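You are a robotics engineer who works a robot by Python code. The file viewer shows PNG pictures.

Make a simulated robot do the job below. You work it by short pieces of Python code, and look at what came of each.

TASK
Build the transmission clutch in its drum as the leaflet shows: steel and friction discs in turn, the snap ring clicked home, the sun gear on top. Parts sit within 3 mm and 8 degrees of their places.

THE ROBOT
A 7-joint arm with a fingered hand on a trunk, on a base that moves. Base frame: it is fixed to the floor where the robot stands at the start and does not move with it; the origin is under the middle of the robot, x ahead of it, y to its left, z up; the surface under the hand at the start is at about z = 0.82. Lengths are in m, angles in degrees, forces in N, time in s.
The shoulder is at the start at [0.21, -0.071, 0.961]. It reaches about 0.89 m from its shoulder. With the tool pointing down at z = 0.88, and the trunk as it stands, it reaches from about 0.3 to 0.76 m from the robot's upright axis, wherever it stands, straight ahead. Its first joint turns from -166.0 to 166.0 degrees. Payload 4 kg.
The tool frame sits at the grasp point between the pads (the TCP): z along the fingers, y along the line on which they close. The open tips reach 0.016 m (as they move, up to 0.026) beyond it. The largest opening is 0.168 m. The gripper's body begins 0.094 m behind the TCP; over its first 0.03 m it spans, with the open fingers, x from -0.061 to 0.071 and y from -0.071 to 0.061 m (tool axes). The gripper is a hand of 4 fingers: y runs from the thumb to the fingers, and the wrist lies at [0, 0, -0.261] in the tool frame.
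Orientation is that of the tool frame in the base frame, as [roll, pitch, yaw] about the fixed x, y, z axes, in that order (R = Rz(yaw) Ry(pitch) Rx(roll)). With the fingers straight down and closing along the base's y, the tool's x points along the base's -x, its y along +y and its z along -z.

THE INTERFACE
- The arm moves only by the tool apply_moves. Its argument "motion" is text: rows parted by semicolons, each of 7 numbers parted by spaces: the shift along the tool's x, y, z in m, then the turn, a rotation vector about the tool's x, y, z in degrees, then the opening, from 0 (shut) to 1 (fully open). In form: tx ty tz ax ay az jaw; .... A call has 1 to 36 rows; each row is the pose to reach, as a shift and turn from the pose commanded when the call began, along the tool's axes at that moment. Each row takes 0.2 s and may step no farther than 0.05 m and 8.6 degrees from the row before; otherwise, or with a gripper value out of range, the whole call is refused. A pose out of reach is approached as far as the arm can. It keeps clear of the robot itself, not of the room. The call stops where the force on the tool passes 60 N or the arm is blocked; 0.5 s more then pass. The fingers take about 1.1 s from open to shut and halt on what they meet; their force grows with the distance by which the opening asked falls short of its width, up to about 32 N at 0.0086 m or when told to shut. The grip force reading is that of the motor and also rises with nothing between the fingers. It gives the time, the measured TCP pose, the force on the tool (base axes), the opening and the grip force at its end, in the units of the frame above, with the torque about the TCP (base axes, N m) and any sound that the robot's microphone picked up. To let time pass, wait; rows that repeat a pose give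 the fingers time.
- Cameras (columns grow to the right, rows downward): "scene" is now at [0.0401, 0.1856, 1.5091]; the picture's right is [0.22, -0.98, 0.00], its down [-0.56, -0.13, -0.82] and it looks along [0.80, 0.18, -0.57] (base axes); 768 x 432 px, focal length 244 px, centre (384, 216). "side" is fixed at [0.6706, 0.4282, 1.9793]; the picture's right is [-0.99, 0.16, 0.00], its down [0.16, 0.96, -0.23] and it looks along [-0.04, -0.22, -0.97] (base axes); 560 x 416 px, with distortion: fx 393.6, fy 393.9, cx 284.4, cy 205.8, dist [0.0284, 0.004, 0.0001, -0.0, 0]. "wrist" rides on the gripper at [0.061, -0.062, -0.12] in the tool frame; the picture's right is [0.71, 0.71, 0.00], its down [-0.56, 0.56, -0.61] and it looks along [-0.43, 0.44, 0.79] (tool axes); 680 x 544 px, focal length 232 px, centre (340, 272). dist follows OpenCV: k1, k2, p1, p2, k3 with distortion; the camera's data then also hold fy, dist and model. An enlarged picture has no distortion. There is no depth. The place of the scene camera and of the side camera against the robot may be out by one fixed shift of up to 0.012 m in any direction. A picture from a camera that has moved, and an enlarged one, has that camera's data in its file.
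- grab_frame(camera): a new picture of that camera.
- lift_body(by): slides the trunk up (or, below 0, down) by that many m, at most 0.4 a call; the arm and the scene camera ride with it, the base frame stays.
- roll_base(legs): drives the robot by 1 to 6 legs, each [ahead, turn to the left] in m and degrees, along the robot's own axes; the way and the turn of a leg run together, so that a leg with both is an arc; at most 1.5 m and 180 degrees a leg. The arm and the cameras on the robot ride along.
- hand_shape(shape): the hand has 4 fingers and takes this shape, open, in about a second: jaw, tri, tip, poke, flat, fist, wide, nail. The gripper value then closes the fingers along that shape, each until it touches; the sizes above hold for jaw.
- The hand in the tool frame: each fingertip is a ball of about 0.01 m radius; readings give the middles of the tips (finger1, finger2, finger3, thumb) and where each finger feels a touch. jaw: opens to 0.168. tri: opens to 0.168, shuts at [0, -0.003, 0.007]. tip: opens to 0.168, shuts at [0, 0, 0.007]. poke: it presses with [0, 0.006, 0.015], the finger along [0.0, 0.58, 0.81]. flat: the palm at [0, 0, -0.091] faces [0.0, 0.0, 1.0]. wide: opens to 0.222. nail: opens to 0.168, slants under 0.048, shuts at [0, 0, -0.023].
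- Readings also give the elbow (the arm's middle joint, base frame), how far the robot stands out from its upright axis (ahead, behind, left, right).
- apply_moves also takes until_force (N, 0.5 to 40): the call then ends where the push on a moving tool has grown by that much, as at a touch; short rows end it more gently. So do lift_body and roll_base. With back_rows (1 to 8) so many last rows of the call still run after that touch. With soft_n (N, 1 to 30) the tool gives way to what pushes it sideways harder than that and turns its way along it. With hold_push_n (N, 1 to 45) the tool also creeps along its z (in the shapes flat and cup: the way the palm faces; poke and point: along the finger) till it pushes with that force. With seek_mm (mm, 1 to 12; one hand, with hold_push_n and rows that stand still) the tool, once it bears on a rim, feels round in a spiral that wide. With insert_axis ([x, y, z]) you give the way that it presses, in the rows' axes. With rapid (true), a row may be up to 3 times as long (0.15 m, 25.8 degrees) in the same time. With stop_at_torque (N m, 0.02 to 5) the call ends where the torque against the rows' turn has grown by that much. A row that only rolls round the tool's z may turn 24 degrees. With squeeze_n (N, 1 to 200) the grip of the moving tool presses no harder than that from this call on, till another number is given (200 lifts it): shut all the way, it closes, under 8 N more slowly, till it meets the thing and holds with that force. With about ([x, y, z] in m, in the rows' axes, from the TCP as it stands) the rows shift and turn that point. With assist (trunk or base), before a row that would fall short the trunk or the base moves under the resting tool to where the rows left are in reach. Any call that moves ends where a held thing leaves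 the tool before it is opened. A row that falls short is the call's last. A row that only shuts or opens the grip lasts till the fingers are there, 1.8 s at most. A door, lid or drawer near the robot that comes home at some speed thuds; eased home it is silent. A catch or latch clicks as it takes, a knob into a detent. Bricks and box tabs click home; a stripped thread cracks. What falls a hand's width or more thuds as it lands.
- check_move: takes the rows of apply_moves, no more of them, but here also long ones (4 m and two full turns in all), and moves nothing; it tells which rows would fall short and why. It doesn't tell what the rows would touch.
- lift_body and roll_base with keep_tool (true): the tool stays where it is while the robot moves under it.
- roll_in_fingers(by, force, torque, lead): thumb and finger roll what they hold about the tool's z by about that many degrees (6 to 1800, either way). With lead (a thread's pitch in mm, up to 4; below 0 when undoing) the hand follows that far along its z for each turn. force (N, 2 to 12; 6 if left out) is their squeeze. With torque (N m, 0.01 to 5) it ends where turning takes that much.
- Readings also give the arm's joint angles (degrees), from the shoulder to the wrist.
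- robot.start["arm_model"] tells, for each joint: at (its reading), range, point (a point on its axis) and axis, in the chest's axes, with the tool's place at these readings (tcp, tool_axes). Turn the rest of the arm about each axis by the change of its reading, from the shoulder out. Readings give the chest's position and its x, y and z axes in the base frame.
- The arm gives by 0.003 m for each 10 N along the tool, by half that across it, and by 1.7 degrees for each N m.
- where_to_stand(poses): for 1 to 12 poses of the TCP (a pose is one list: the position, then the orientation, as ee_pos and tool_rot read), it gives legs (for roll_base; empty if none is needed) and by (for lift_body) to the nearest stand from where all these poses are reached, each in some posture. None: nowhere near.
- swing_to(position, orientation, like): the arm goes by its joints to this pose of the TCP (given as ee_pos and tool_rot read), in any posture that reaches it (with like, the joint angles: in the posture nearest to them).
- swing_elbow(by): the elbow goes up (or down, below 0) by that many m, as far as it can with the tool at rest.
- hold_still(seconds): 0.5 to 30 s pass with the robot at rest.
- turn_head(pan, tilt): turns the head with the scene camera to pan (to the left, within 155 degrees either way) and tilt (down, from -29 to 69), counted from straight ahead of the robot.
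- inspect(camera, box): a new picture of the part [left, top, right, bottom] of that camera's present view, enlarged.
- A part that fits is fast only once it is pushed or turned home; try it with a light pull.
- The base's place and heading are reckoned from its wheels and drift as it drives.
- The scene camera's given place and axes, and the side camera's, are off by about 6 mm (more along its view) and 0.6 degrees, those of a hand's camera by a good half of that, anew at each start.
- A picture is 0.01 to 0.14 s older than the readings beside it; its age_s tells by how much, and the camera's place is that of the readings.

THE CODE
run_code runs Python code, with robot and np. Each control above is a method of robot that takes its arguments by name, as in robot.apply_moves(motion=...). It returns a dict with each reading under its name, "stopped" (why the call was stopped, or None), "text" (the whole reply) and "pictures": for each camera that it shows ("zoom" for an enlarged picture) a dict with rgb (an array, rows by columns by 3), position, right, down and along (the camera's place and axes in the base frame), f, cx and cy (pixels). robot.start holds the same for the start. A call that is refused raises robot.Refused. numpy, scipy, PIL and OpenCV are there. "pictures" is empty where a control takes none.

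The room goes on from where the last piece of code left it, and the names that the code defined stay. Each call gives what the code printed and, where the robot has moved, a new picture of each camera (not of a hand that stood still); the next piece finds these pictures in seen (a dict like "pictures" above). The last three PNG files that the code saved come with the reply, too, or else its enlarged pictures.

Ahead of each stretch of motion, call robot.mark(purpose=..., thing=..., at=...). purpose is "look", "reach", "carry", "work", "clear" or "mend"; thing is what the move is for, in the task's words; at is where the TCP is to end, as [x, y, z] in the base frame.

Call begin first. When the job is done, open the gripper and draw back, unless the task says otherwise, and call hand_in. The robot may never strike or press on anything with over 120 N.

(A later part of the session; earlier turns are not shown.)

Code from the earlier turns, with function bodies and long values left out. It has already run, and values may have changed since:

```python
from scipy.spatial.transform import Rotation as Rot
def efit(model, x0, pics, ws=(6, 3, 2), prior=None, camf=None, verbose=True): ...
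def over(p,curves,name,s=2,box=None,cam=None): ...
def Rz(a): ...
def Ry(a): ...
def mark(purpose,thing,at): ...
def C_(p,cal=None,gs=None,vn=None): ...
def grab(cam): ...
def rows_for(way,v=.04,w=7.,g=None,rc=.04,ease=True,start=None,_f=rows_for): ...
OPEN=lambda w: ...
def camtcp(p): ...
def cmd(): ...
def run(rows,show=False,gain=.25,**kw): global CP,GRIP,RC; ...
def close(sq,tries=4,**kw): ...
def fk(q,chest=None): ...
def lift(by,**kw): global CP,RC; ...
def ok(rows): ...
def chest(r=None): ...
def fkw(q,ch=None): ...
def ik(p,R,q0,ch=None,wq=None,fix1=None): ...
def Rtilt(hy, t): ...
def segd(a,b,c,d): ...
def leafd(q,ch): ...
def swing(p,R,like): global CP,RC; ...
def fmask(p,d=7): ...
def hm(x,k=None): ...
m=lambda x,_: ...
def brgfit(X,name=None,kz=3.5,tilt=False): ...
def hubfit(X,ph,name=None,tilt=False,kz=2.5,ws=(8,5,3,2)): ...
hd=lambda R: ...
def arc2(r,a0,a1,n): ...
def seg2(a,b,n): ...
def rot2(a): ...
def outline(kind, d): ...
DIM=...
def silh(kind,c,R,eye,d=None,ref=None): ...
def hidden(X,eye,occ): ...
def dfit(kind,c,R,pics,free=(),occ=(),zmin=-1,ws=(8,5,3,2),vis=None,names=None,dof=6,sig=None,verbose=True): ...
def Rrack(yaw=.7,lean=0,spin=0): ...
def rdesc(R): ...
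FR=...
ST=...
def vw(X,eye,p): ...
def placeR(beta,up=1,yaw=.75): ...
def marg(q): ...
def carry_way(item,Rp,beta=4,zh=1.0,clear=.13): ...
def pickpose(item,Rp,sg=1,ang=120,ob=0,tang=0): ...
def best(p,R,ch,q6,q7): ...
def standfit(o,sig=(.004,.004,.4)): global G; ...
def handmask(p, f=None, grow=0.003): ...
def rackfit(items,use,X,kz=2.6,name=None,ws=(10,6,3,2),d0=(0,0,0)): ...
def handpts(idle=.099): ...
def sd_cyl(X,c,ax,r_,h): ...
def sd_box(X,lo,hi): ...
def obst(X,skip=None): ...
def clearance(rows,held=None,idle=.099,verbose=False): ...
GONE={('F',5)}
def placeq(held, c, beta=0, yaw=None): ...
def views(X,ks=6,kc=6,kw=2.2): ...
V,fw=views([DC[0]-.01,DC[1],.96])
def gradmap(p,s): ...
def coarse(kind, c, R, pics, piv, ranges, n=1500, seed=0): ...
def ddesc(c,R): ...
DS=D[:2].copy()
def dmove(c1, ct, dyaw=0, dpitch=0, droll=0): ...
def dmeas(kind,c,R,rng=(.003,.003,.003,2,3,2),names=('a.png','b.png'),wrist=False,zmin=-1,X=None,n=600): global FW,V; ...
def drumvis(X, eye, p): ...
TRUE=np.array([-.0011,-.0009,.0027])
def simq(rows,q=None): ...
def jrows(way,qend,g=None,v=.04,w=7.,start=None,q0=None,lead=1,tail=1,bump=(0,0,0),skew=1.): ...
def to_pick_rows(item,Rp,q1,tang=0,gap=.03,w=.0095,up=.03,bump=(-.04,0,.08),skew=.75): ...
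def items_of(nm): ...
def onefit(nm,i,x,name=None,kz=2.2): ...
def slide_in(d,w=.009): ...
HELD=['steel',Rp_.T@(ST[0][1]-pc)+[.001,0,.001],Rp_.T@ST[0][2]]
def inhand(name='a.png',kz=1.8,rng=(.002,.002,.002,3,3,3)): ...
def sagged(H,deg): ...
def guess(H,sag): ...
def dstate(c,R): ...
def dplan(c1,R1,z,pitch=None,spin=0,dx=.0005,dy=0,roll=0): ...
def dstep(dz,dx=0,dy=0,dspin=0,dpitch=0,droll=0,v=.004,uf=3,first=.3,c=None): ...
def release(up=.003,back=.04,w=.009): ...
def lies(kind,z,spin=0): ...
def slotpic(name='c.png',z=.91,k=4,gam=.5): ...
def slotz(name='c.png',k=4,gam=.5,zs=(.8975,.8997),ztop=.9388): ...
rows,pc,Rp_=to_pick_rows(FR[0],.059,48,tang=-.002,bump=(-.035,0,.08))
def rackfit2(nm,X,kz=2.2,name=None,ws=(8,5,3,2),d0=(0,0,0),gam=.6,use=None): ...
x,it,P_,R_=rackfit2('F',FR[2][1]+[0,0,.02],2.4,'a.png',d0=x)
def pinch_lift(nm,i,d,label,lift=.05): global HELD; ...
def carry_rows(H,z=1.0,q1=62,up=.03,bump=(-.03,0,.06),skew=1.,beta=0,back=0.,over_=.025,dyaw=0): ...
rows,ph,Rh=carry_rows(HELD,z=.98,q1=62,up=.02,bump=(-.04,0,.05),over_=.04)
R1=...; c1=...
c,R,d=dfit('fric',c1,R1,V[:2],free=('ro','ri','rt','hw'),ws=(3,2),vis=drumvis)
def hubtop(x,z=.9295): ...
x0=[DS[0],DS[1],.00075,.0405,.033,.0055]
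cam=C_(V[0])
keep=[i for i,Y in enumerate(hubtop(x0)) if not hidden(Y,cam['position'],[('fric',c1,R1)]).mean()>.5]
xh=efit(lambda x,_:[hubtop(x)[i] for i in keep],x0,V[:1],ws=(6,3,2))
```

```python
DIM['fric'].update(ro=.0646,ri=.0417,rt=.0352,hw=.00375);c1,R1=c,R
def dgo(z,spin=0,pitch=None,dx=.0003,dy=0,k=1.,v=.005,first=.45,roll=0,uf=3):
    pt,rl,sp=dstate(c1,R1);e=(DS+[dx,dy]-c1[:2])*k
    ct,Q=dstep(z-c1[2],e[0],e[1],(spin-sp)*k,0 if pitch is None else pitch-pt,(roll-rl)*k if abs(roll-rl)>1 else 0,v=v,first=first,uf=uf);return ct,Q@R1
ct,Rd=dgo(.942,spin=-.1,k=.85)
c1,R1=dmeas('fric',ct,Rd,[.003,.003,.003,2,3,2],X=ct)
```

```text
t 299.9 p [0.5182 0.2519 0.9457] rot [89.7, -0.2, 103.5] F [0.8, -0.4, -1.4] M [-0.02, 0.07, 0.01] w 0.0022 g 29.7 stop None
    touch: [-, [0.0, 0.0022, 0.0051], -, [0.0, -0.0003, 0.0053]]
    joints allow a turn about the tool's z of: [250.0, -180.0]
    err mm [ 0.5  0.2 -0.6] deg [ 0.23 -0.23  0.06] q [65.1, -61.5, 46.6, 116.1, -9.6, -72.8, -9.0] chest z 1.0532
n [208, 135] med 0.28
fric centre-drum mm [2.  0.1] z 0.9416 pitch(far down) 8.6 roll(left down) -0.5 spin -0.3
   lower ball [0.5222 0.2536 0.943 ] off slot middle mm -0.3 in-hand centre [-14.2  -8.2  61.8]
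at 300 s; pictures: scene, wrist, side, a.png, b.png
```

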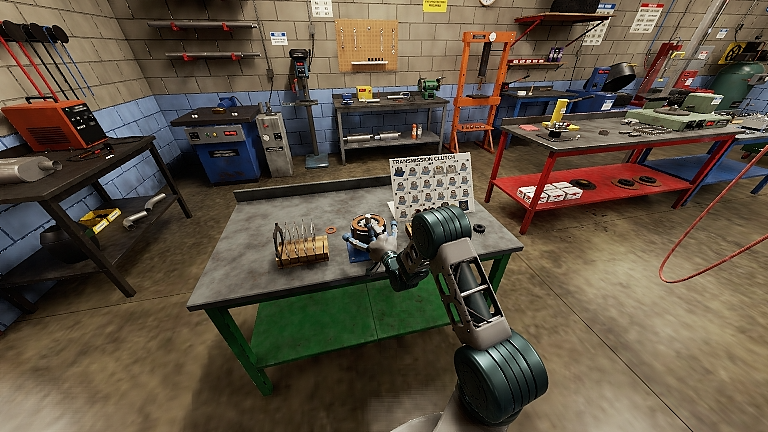

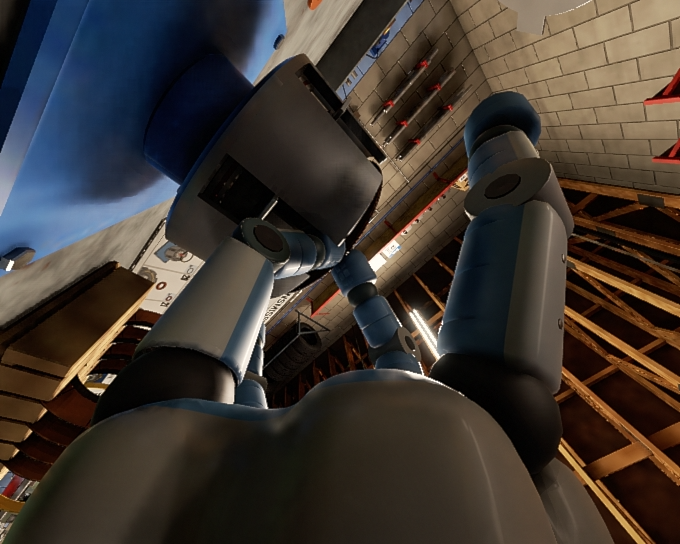

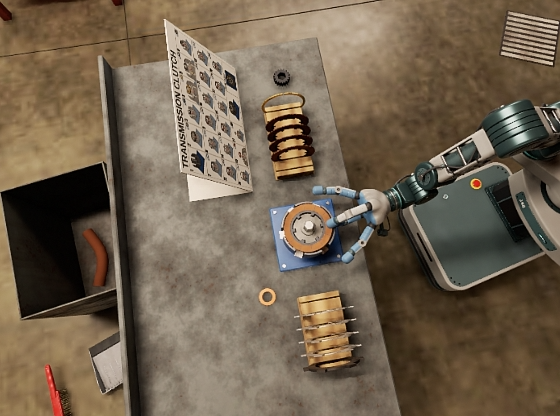

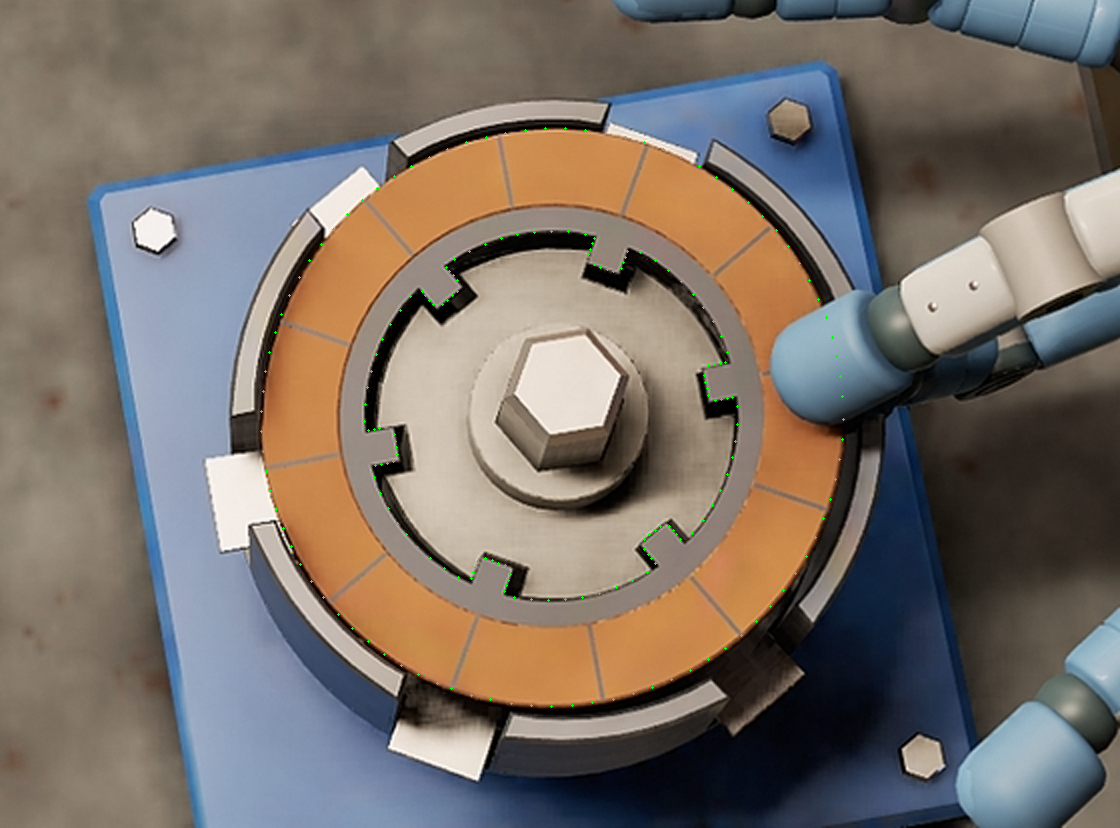

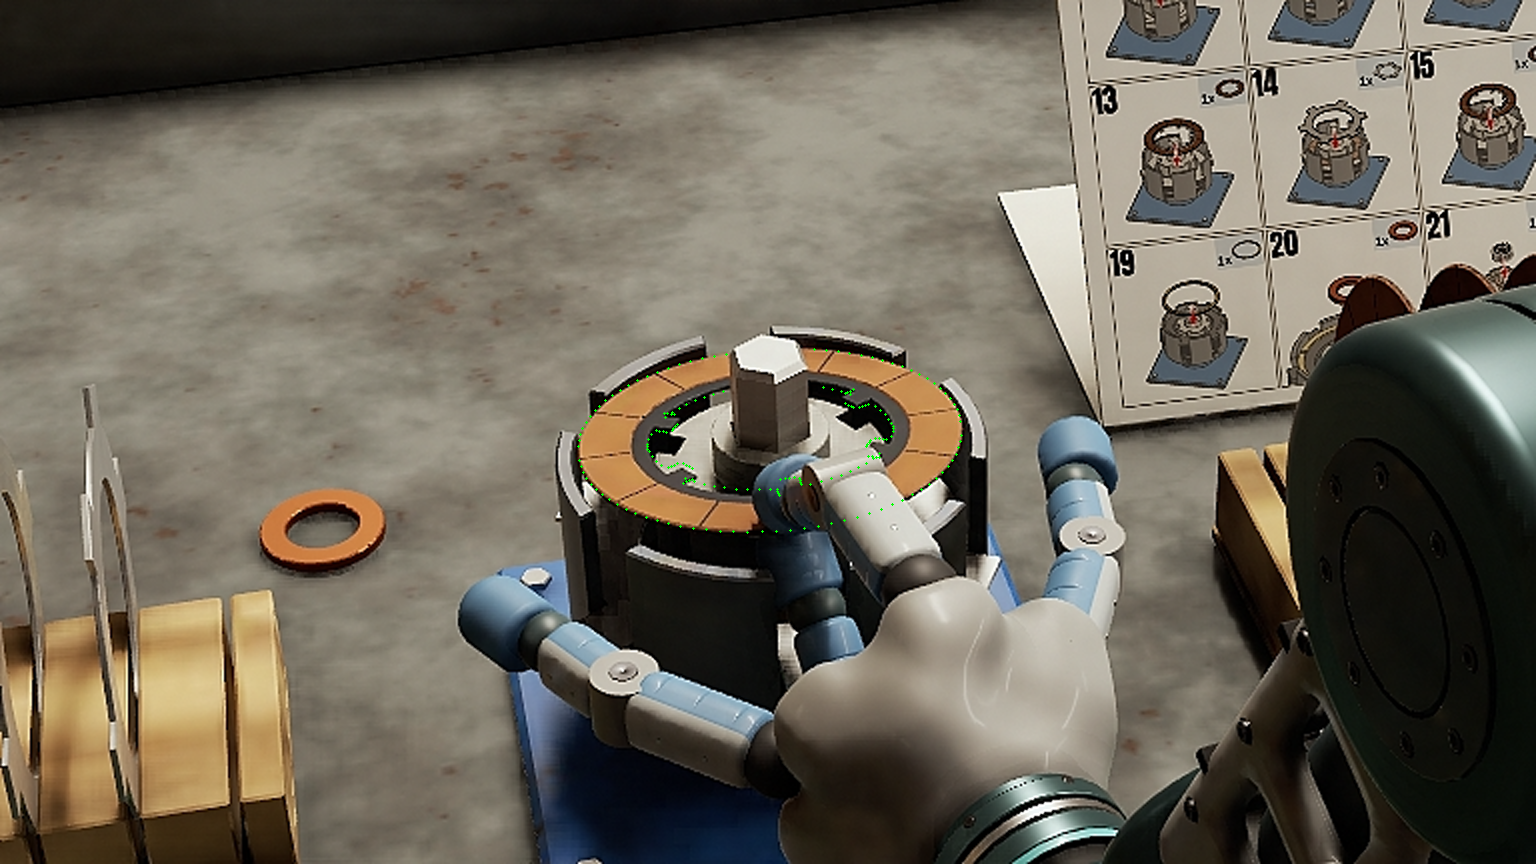

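```python
ct,Rd=dgo(.920,spin=-.1,k=.65,v=.003,first=.2,uf=2.5)
c1,R1=dmeas('fric',ct,Rd,[.003,.003,.003,2,3,2],X=ct)
```

```text
t 301.9 p [0.5174 0.2504 0.9319] rot [89.8, -0.2, 103.5] F [-1.1, 0.3, -0.3] M [0.01, 0.12, -0.03] w 0.0018 g 30.3 stop stopped in row 7: the force on the tool changed by as much as was asked; the commanded pose now lies on the row's line, as far along as the tool got
    touch: [-, [-0.0002, 0.0022, 0.0047], -, [-0.0001, -0.001, 0.0058]]
    joints allow a turn about the tool's z of: [250.0, -180.0]
    stopped in row 7: the force on the tool changed by as much as was asked; the commanded pose now lies on the row's line, as far along as the tool got
    err mm [ 0.6 -1.1  7.4] deg [ 0.15 -0.07 -0.1 ] q [66.5, -62.9, 49.5, 114.2, -10.2, -73.7, -9.7] chest z 1.0531
n [170, 82] med 0.3
fric centre-drum mm [ 1.1 -0.2] z 0.9278 pitch(far down) 8.8 roll(left down) -0.5 spin 0.6
   lower ball [0.5218 0.2514 0.9297] off slot middle mm -2.5 in-hand centre [-12.3  -8.5  61.8]
at 302 s; pictures: scene, wrist, side, a.png, b.png
```

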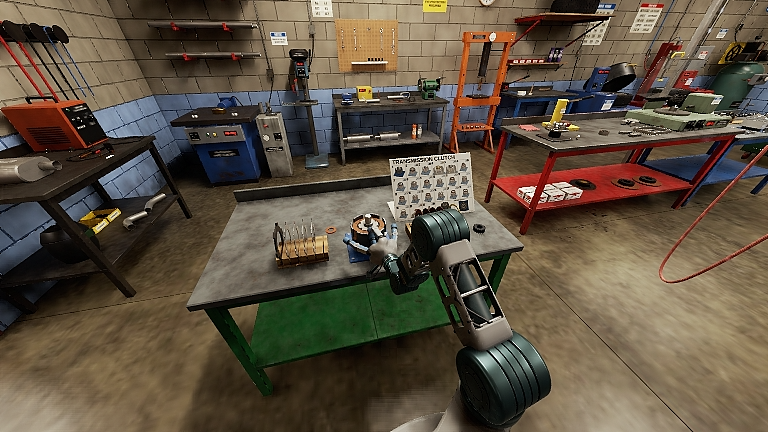

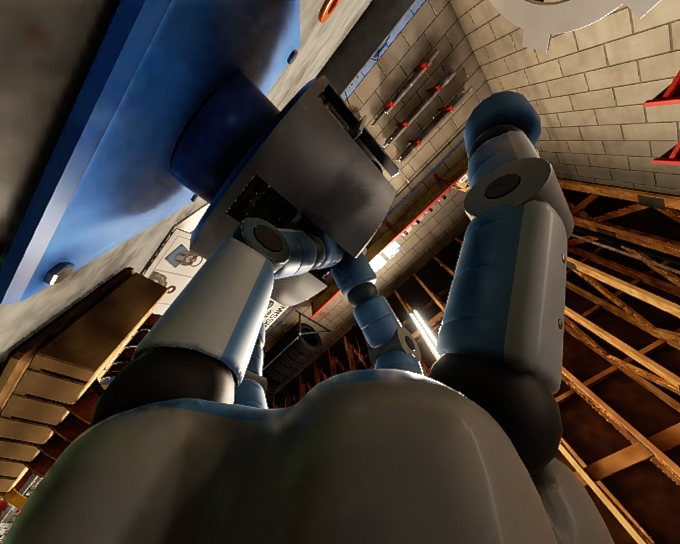

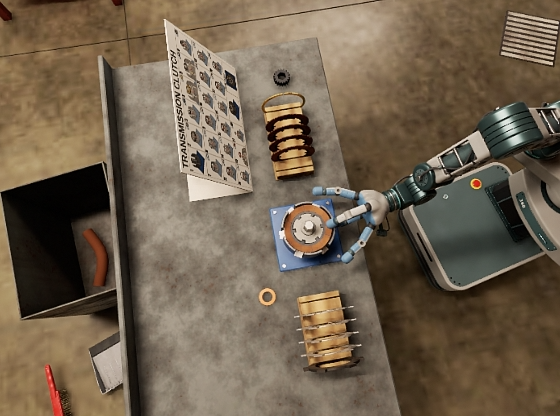

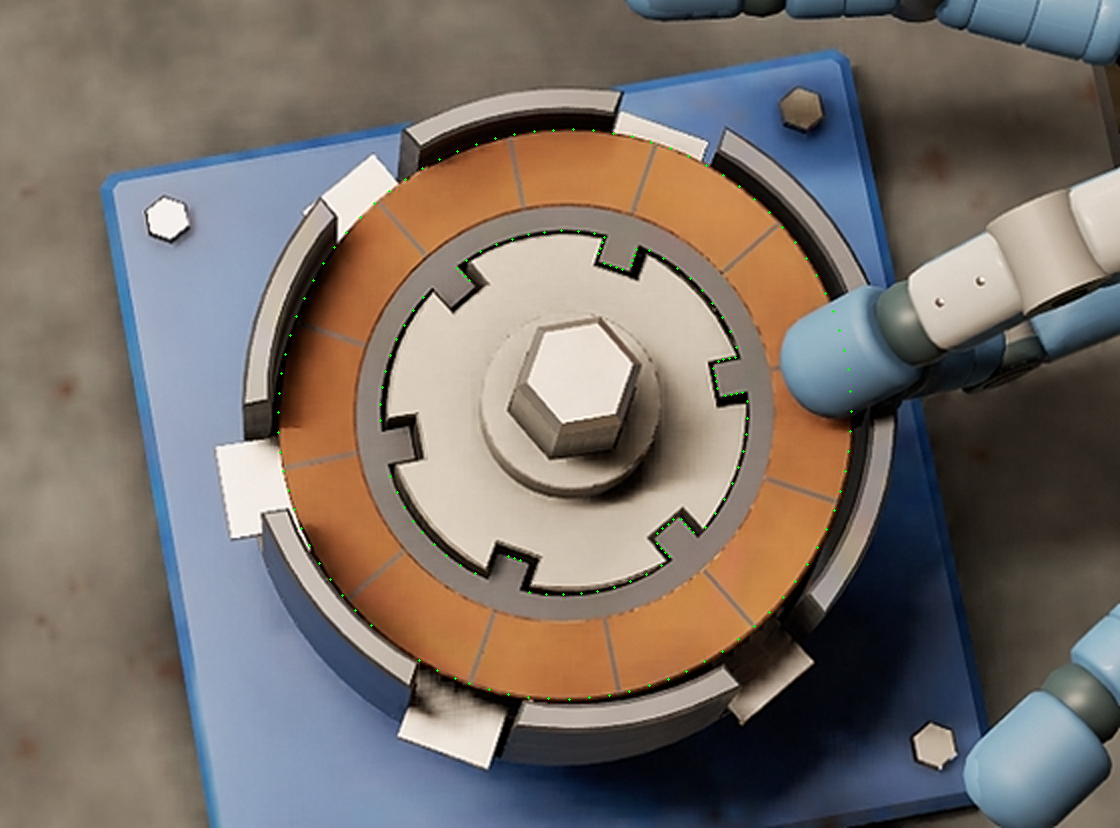

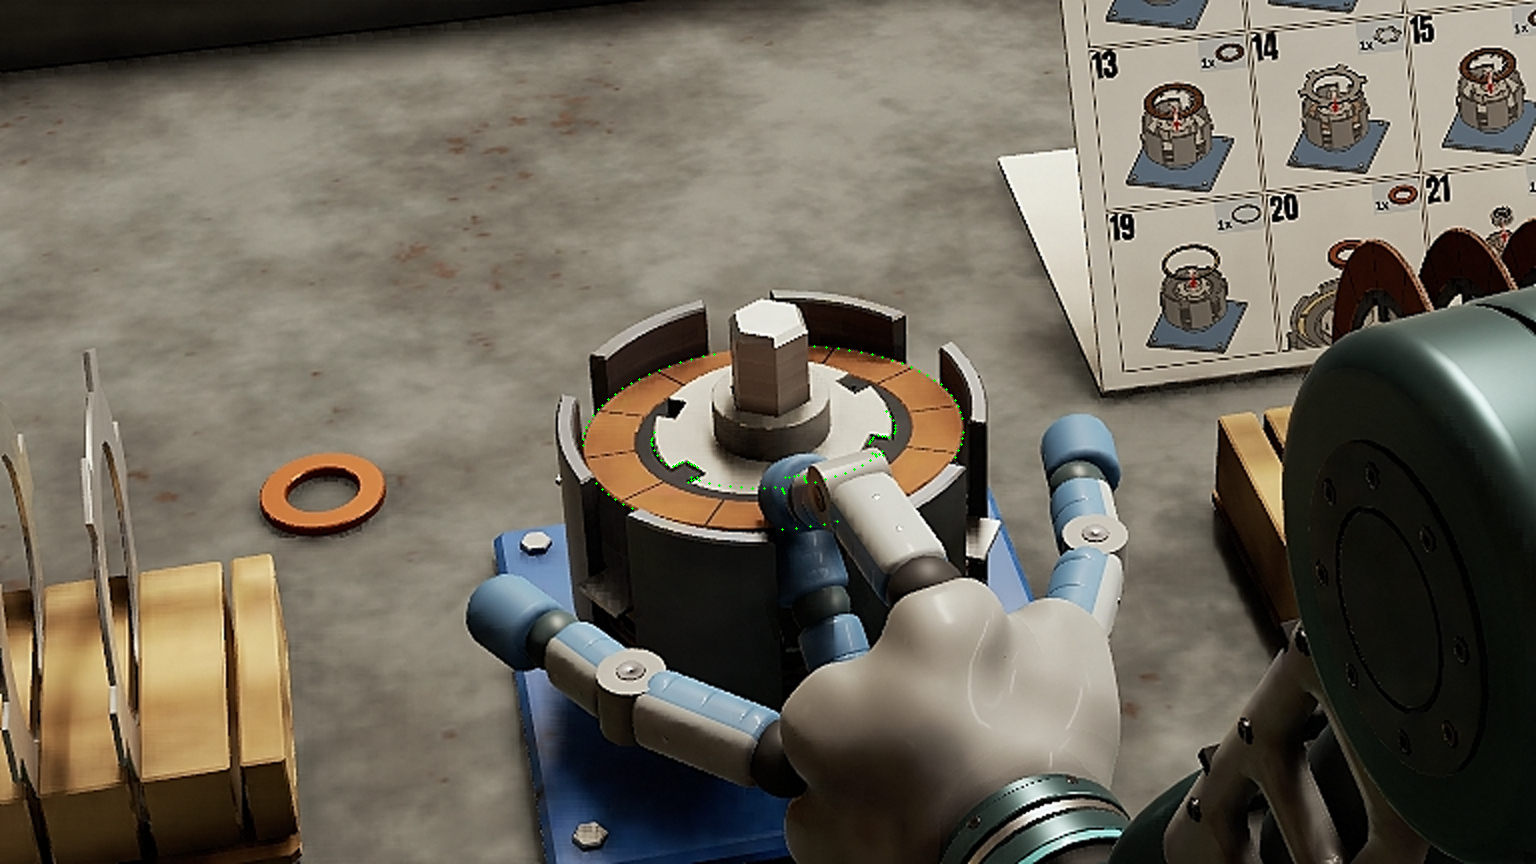

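```python
def tipdown(beta,dz,dx,n=6,uf=8):
    p0,R0=cmd();piv=p0+R0@np.array([0,0,.0055]);ax=Rz(6)@np.array([0,1.,0]);rows=[]
    for i in range(1,n+1):
        s=i/n;Q=Rot.from_rotvec(ax*np.radians(beta*s)).as_matrix();rows.append((piv+[dx*min(1,2.5*s),0,dz*s**1.3]+Q@(p0-piv),Q@R0,0.))
    simq(rows)
    if ok(rows): return run(rows,until_force=uf,show=True)
r=tipdown(12,-.008,-.0022)
ct=c1+[-.002,0,-.010];c1,R1=dmeas('fric',ct,Ry(3)@R1,[.002,.002,.004,2,4,2],X=ct)
```

```text
sim end [ 61. -57.  39. 120.  -7. -57.  -5.] err 0.0000 min margin 27 max step 3.0
t 303.4 p [0.5155 0.2528 0.9271] rot [101.6, -1.5, 103.6] F [2.5, 0.2, 0.3] M [0.0, -0.04, -0.03] w 0.0018 g 29.6 stop None
    touch: [-, [-0.0003, 0.0027, 0.0046], -, [0.0001, -0.0009, 0.0048]]
    joints allow a turn about the tool's z of: [240.0, -170.0]
    err mm [0.9 1.3 2.1] deg [ 0.08 -0.21  0.15] q [60.8, -56.3, 38.8, 120.6, -7.3, -57.8, -5.4] chest z 1.0532
    tips [[0.0968, -0.0005, 0.0054], [-0.0003, 0.008, 0.0057], [-0.0974, -0.0001, 0.0048], [0.0001, -0.0069, 0.0051]]
n [132, 56] med 0.41
fric centre-drum mm [0.1 0.3] z 0.9218 pitch(far down) 9.0 roll(left down) 0.4 spin -0.5
   lower ball [0.5171 0.2523 0.9232] off slot middle mm -0.6 in-hand centre [-13.7   4.1  64.1]
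at 303 s; pictures: scene, wrist, side, a.png, b.png
```

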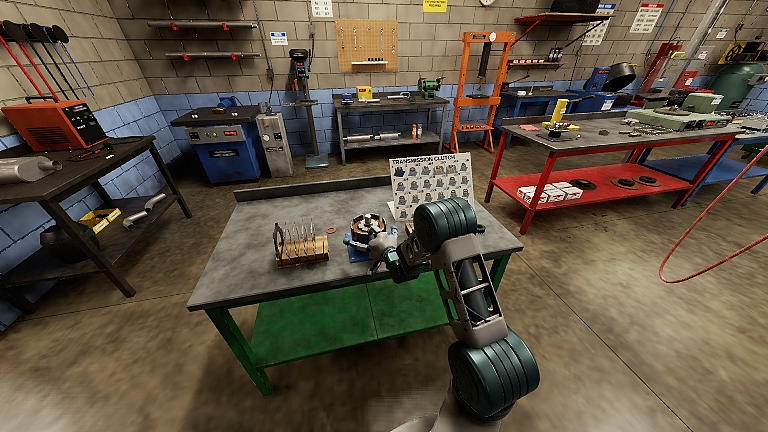

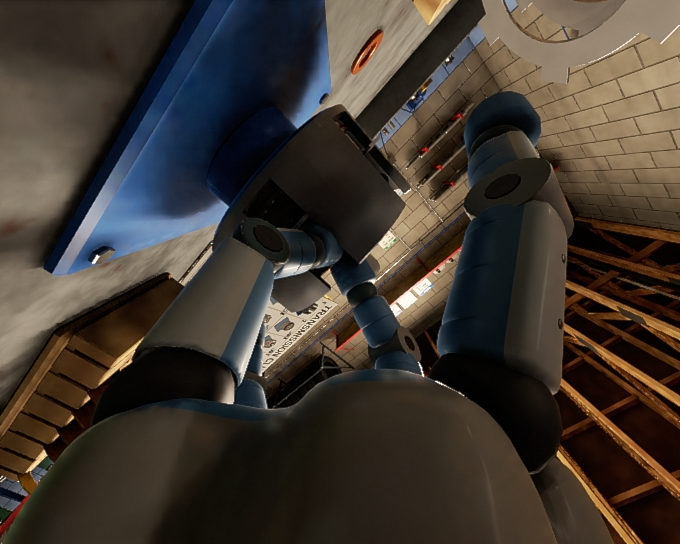

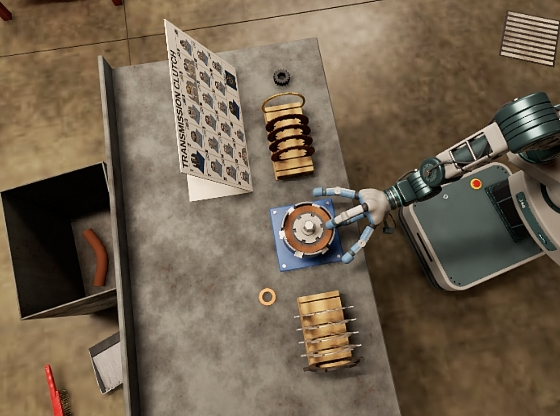

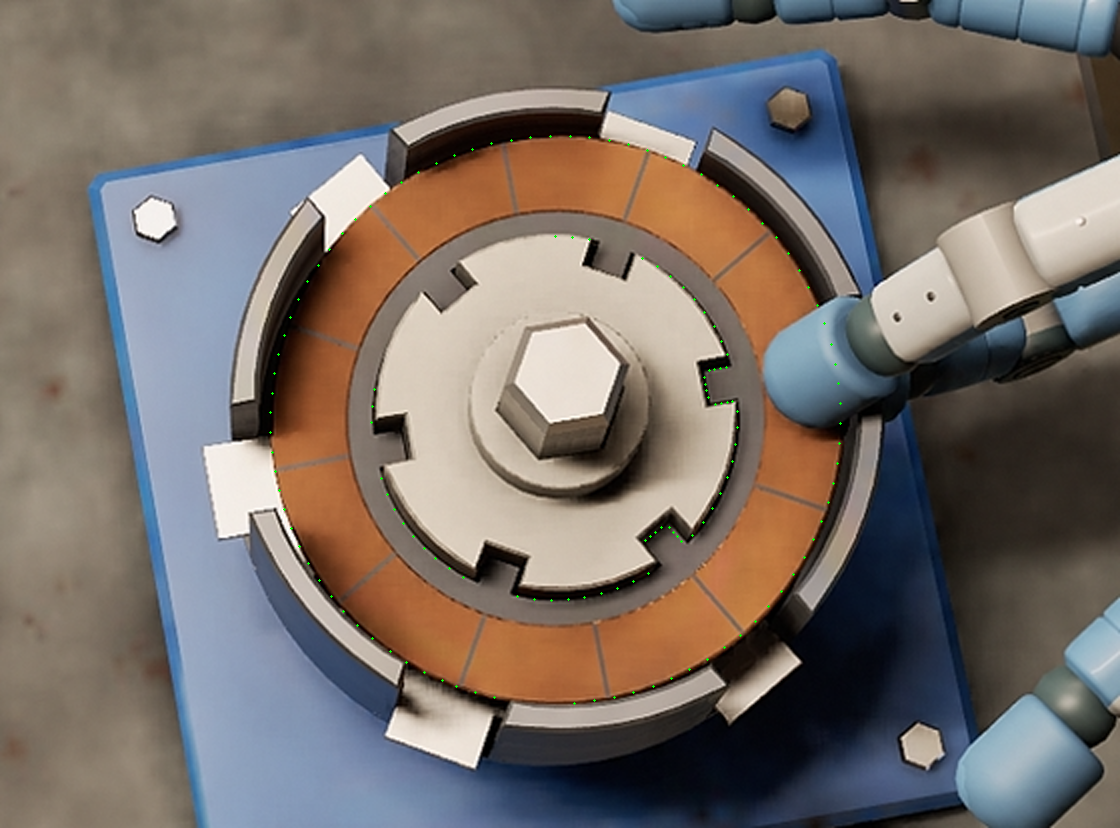

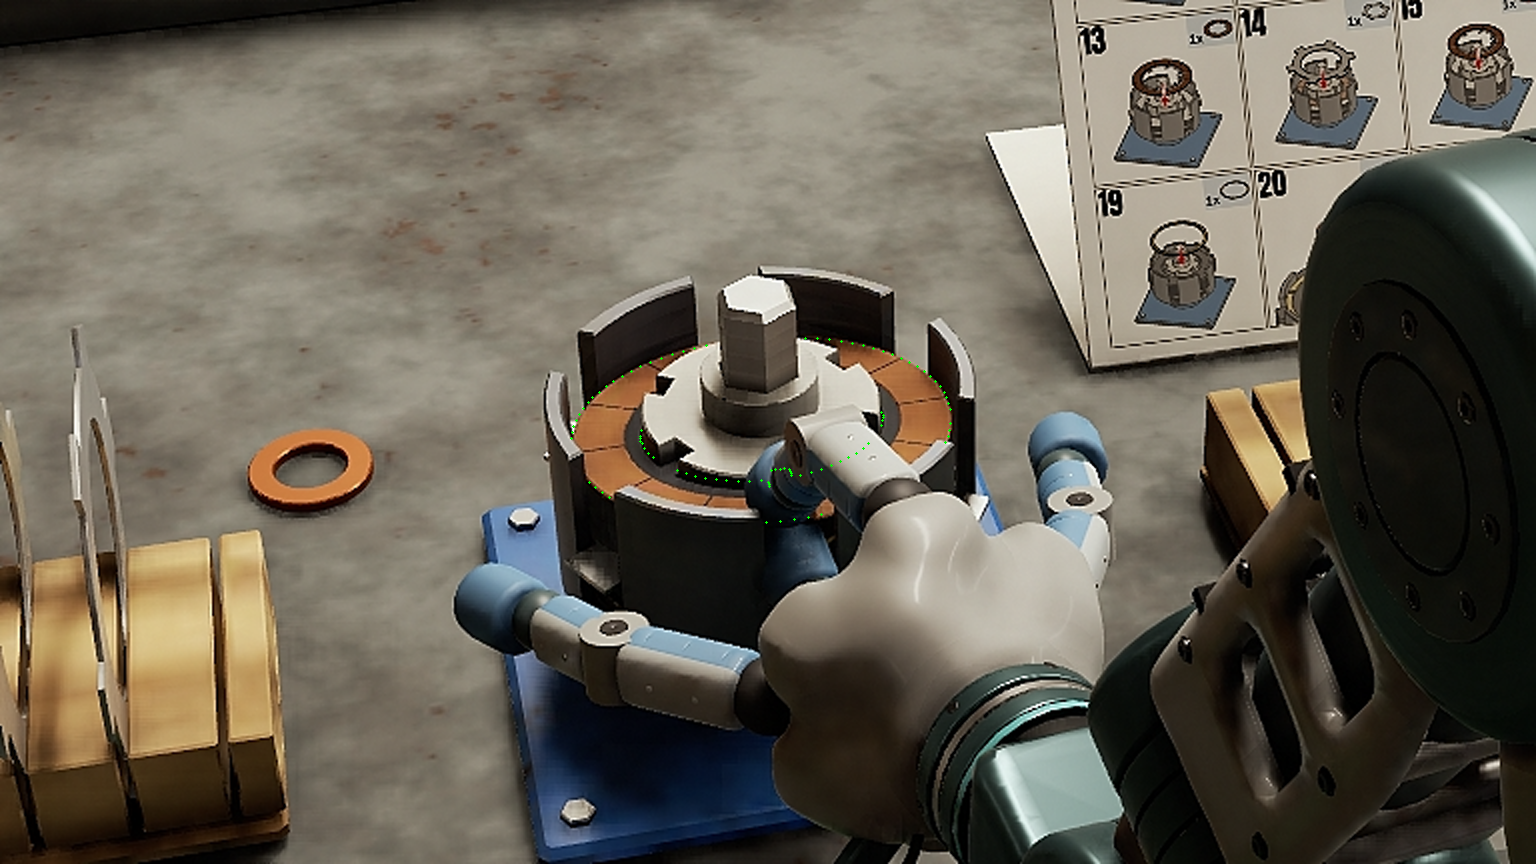

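```python
def release(up=.003,back=.045,w=.006,w2=.009):
    p0,R0=cmd();hz=np.r_[R0[:2,2],0];hz/=np.linalg.norm(hz);hz=Rz(-5)@hz;a=p0+[0,0,up];mark('clear','disc',a-back*hz)
    rows=[(p0+[0,0,up/3],R0,OPEN(w)),(a-.001*hz,R0,OPEN(w)),(a-.003*hz,R0,OPEN(w))]+[(a-s*back*hz,R0,OPEN(w if s<.6 else w2)) for s in (.17,.32,.52,.74,.92,1)]
    return run(rows,show=True)
r=release(up=.002)
c1,R1=lies('fric',.901);slotpic()
```

```text
t 306.0 p [0.4719 0.2479 0.9284] rot [101.6, -1.4, 103.4] F [-0.3, 0.3, 0.3] M [0.02, 0.0, 0.01] w 0.0092 g 0.0 stop None
    joints allow a turn about the tool's z of: [260.0, -180.0]
    err mm [1.6 2.3 0.8] deg [-0.04 -0.18 -0.09] q [62.1, -58.8, 34.4, 131.0, -6.0, -63.6, -4.5] chest z 1.0532
    tips [[0.1227, 0.0004, -0.0118], [0.0003, 0.0125, 0.006], [-0.1235, 0.0, -0.0122], [0.0001, -0.0136, 0.0076]]
n [80, 30] med 0.25
fric centre-drum mm [-0.3 -0.1] z 0.9003 pitch(far down) 0.4 roll(left down) -0.1 spin 0.2
   lower ball [0.4741 0.2464 0.9166] off slot middle mm 3.4 in-hand centre [-17.9  -8.4 111.5]
at 306 s; pictures: scene, wrist, side, a.png, b.png, c.png
```

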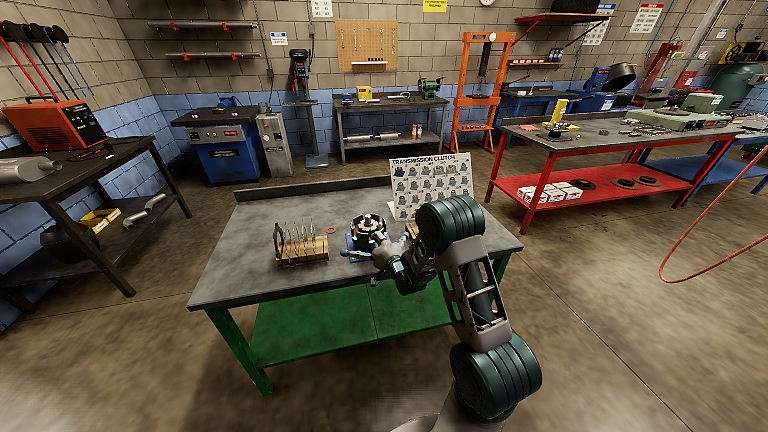

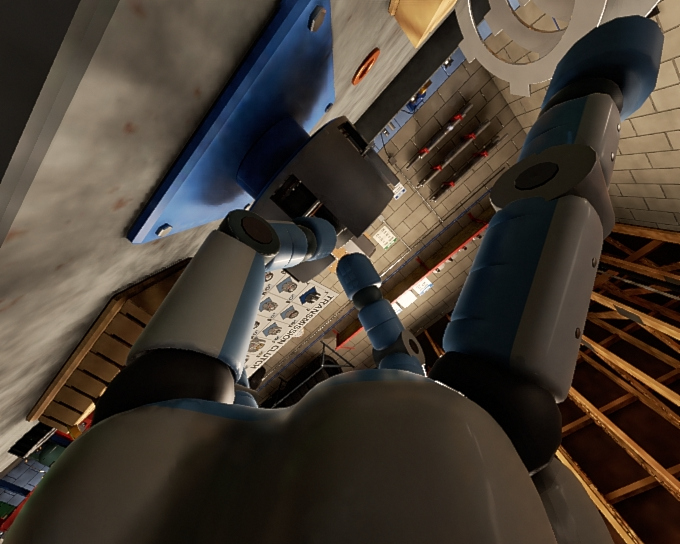

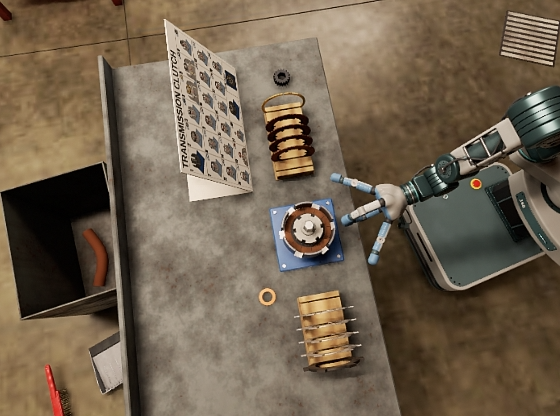

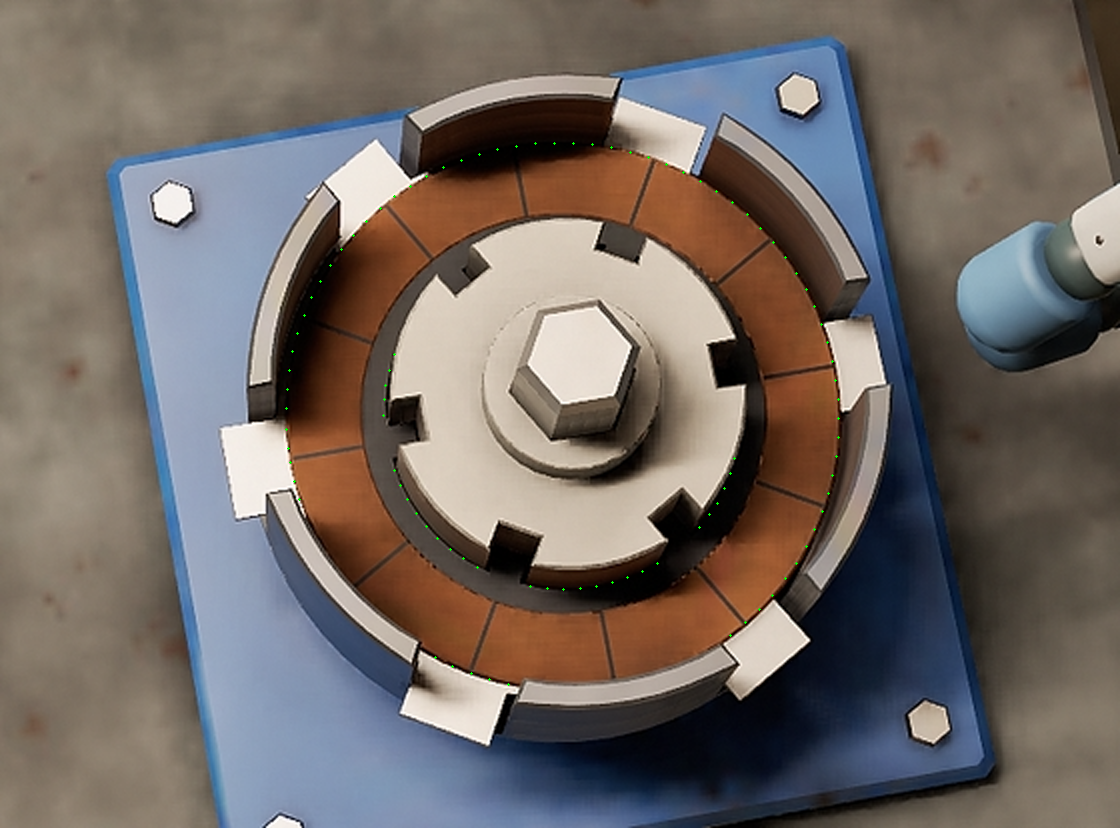

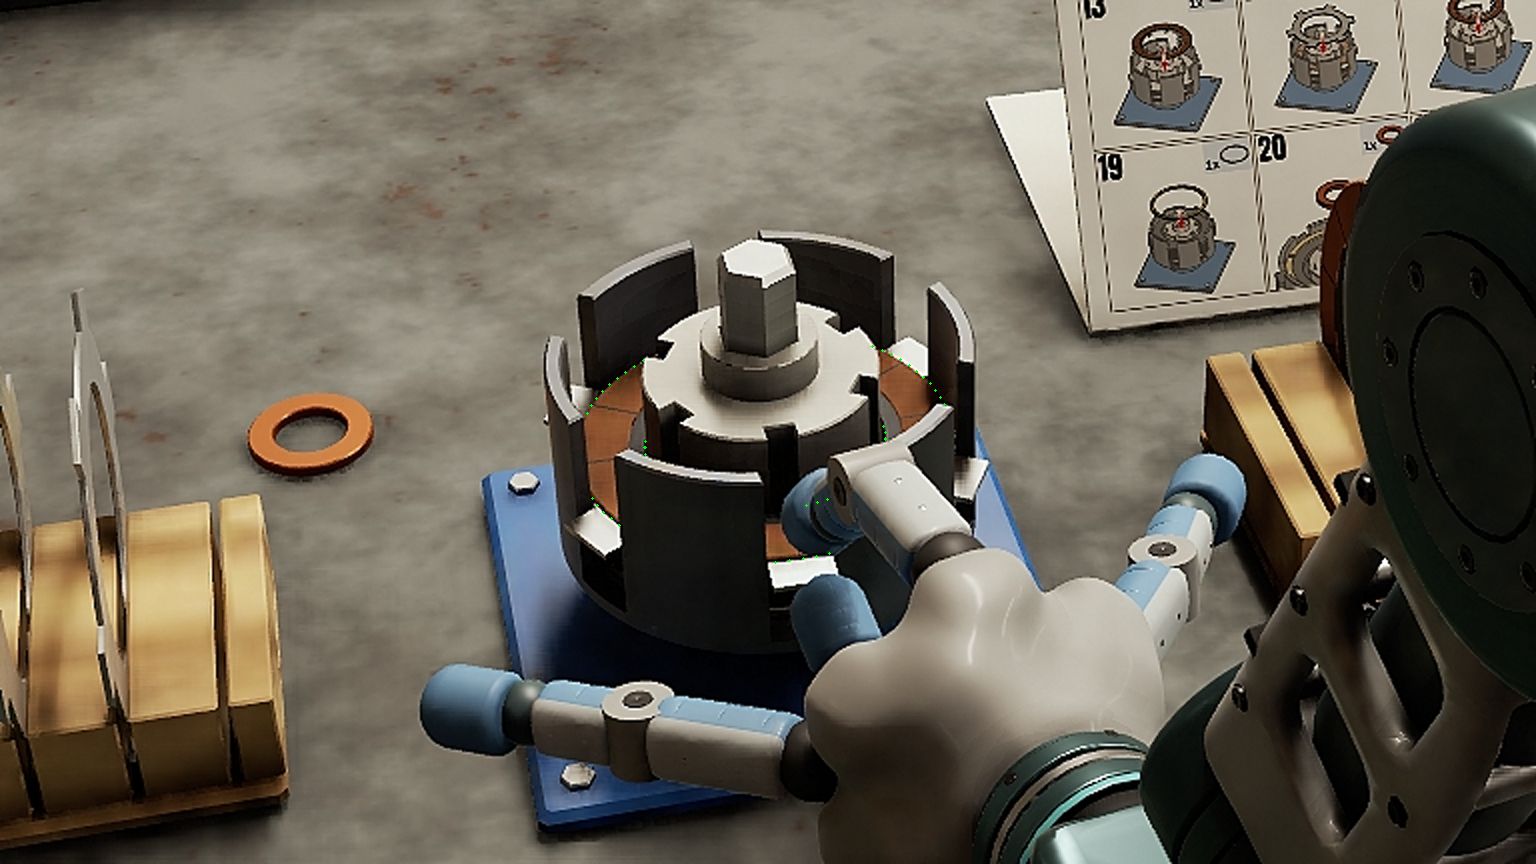

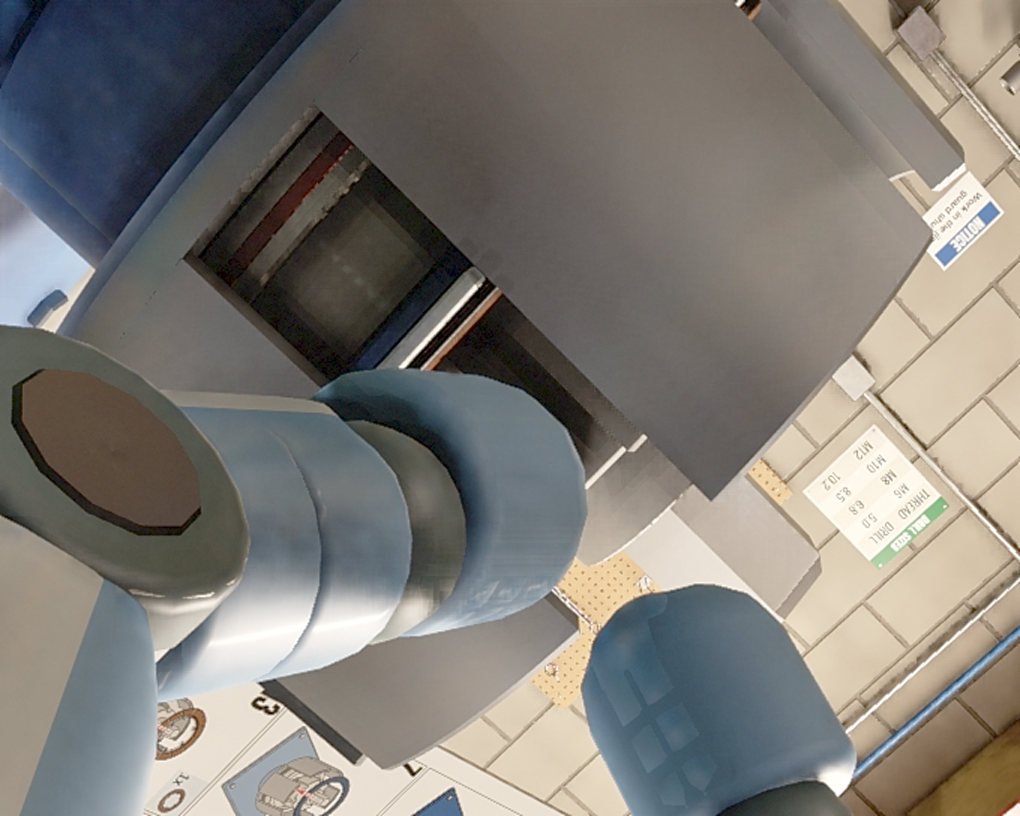

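```python
def minclear(rows,held=None,idle=.124,skip=(1,2)):
    HP,rad=handpts(idle);m=1
    for p,R,g in rows[skip[0]:len(rows)-skip[1]]:
        m=min(m,min(float((v-rad).min()) for v in obst(p+HP@R.T).values()))
        if held:
            kind,c,Rd=held;X=np.concatenate(outline(kind,DIM[kind]));X=p+(c+np.c_[X,0*X[:,0]]@Rd.T)@R.T;m=min(m,min(float(v.min()) for v in obst(X).values()))
    return m
RACKX={'S':np.array([.0036,-.002,.002]),'F':np.array([.0016,0,.0017])}
def goto_pick(nm,i,Rp,tang,q1,label,bumps=((-.02,0,.06),(-.03,0,.08),(-.03,0,.11),(-.05,0,.12),(-.06,0,.15)),need=.025,go=True):
    global rows,pc,Rp_,x,P_,R_
    it=(ST if nm=='S' else FR)[i];its=[it[0],it[1]+RACKX[nm],it[2]]
    for b in bumps:
        rows,pc,Rp_=to_pick_rows(its,Rp,q1,tang=tang,bump=b);m=minclear(rows)
        if m>need: break
    pc=pc-RACKX[nm];print('bump',b,'min clearance',round(m,3),len(rows));simq(rows)
    if m>need and ok(rows) and go:
        mark('reach',label,pc);run(rows);x=RACKX[nm].copy();return look_rack(nm,i,(12,8,5,3,2))
def look_rack(nm,i,ws=(8,5,3,2)):
    global x,P_,R_
    L=ST if nm=='S' else FR;use=[j for j in range(i,len(L)) if (nm,j) not in GONE][:5];j=min(i+1,len(L)-1)
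    x,P_,R_=rackfit(items_of(nm),use,(L[i][1]+L[j][1])/2+[-.005,0,.025],1.9 if nm=='S' else 2.3,'a.png',ws=ws,d0=x)
    d=R_.T@(pc+x-P_);print('target in tool mm',(d*1000).round(1));return d
d=goto_pick('S',1,.070,-.0008,0,'steel disc 2')
```

```text
bump (-0.03, 0, 0.08) min clearance 0.035 18
sim end [ 14. -36.  25.  89.  25.  29. 105.] err 0.0000 min margin 12 max step 11.0
t 310.0 p [0.5196 0.4688 0.9936] rot [-179.9, -39.9, 1.6] F [-0.6, -0.3, -0.1] M [0.01, 0.01, 0.03] w 0.0093 g 0.0 stop None
    joints allow a turn about the tool's z of: [60.0, -270.0]
    err mm [-1.3 -1.8 -1.3] deg [0.08 0.1  0.  ] q [11.5, -32.3, 23.5, 91.1, 23.7, 28.2, 105.3] chest z 1.0535
n [429] med 0.56
rack shift mm [ 3.1 -2.5  3.1] tcp(cam) [0.5201 0.4685 0.9944]
target in tool mm [ 1.3 -1.6 29. ]
at 310 s; pictures: scene, wrist, side, a.png
```

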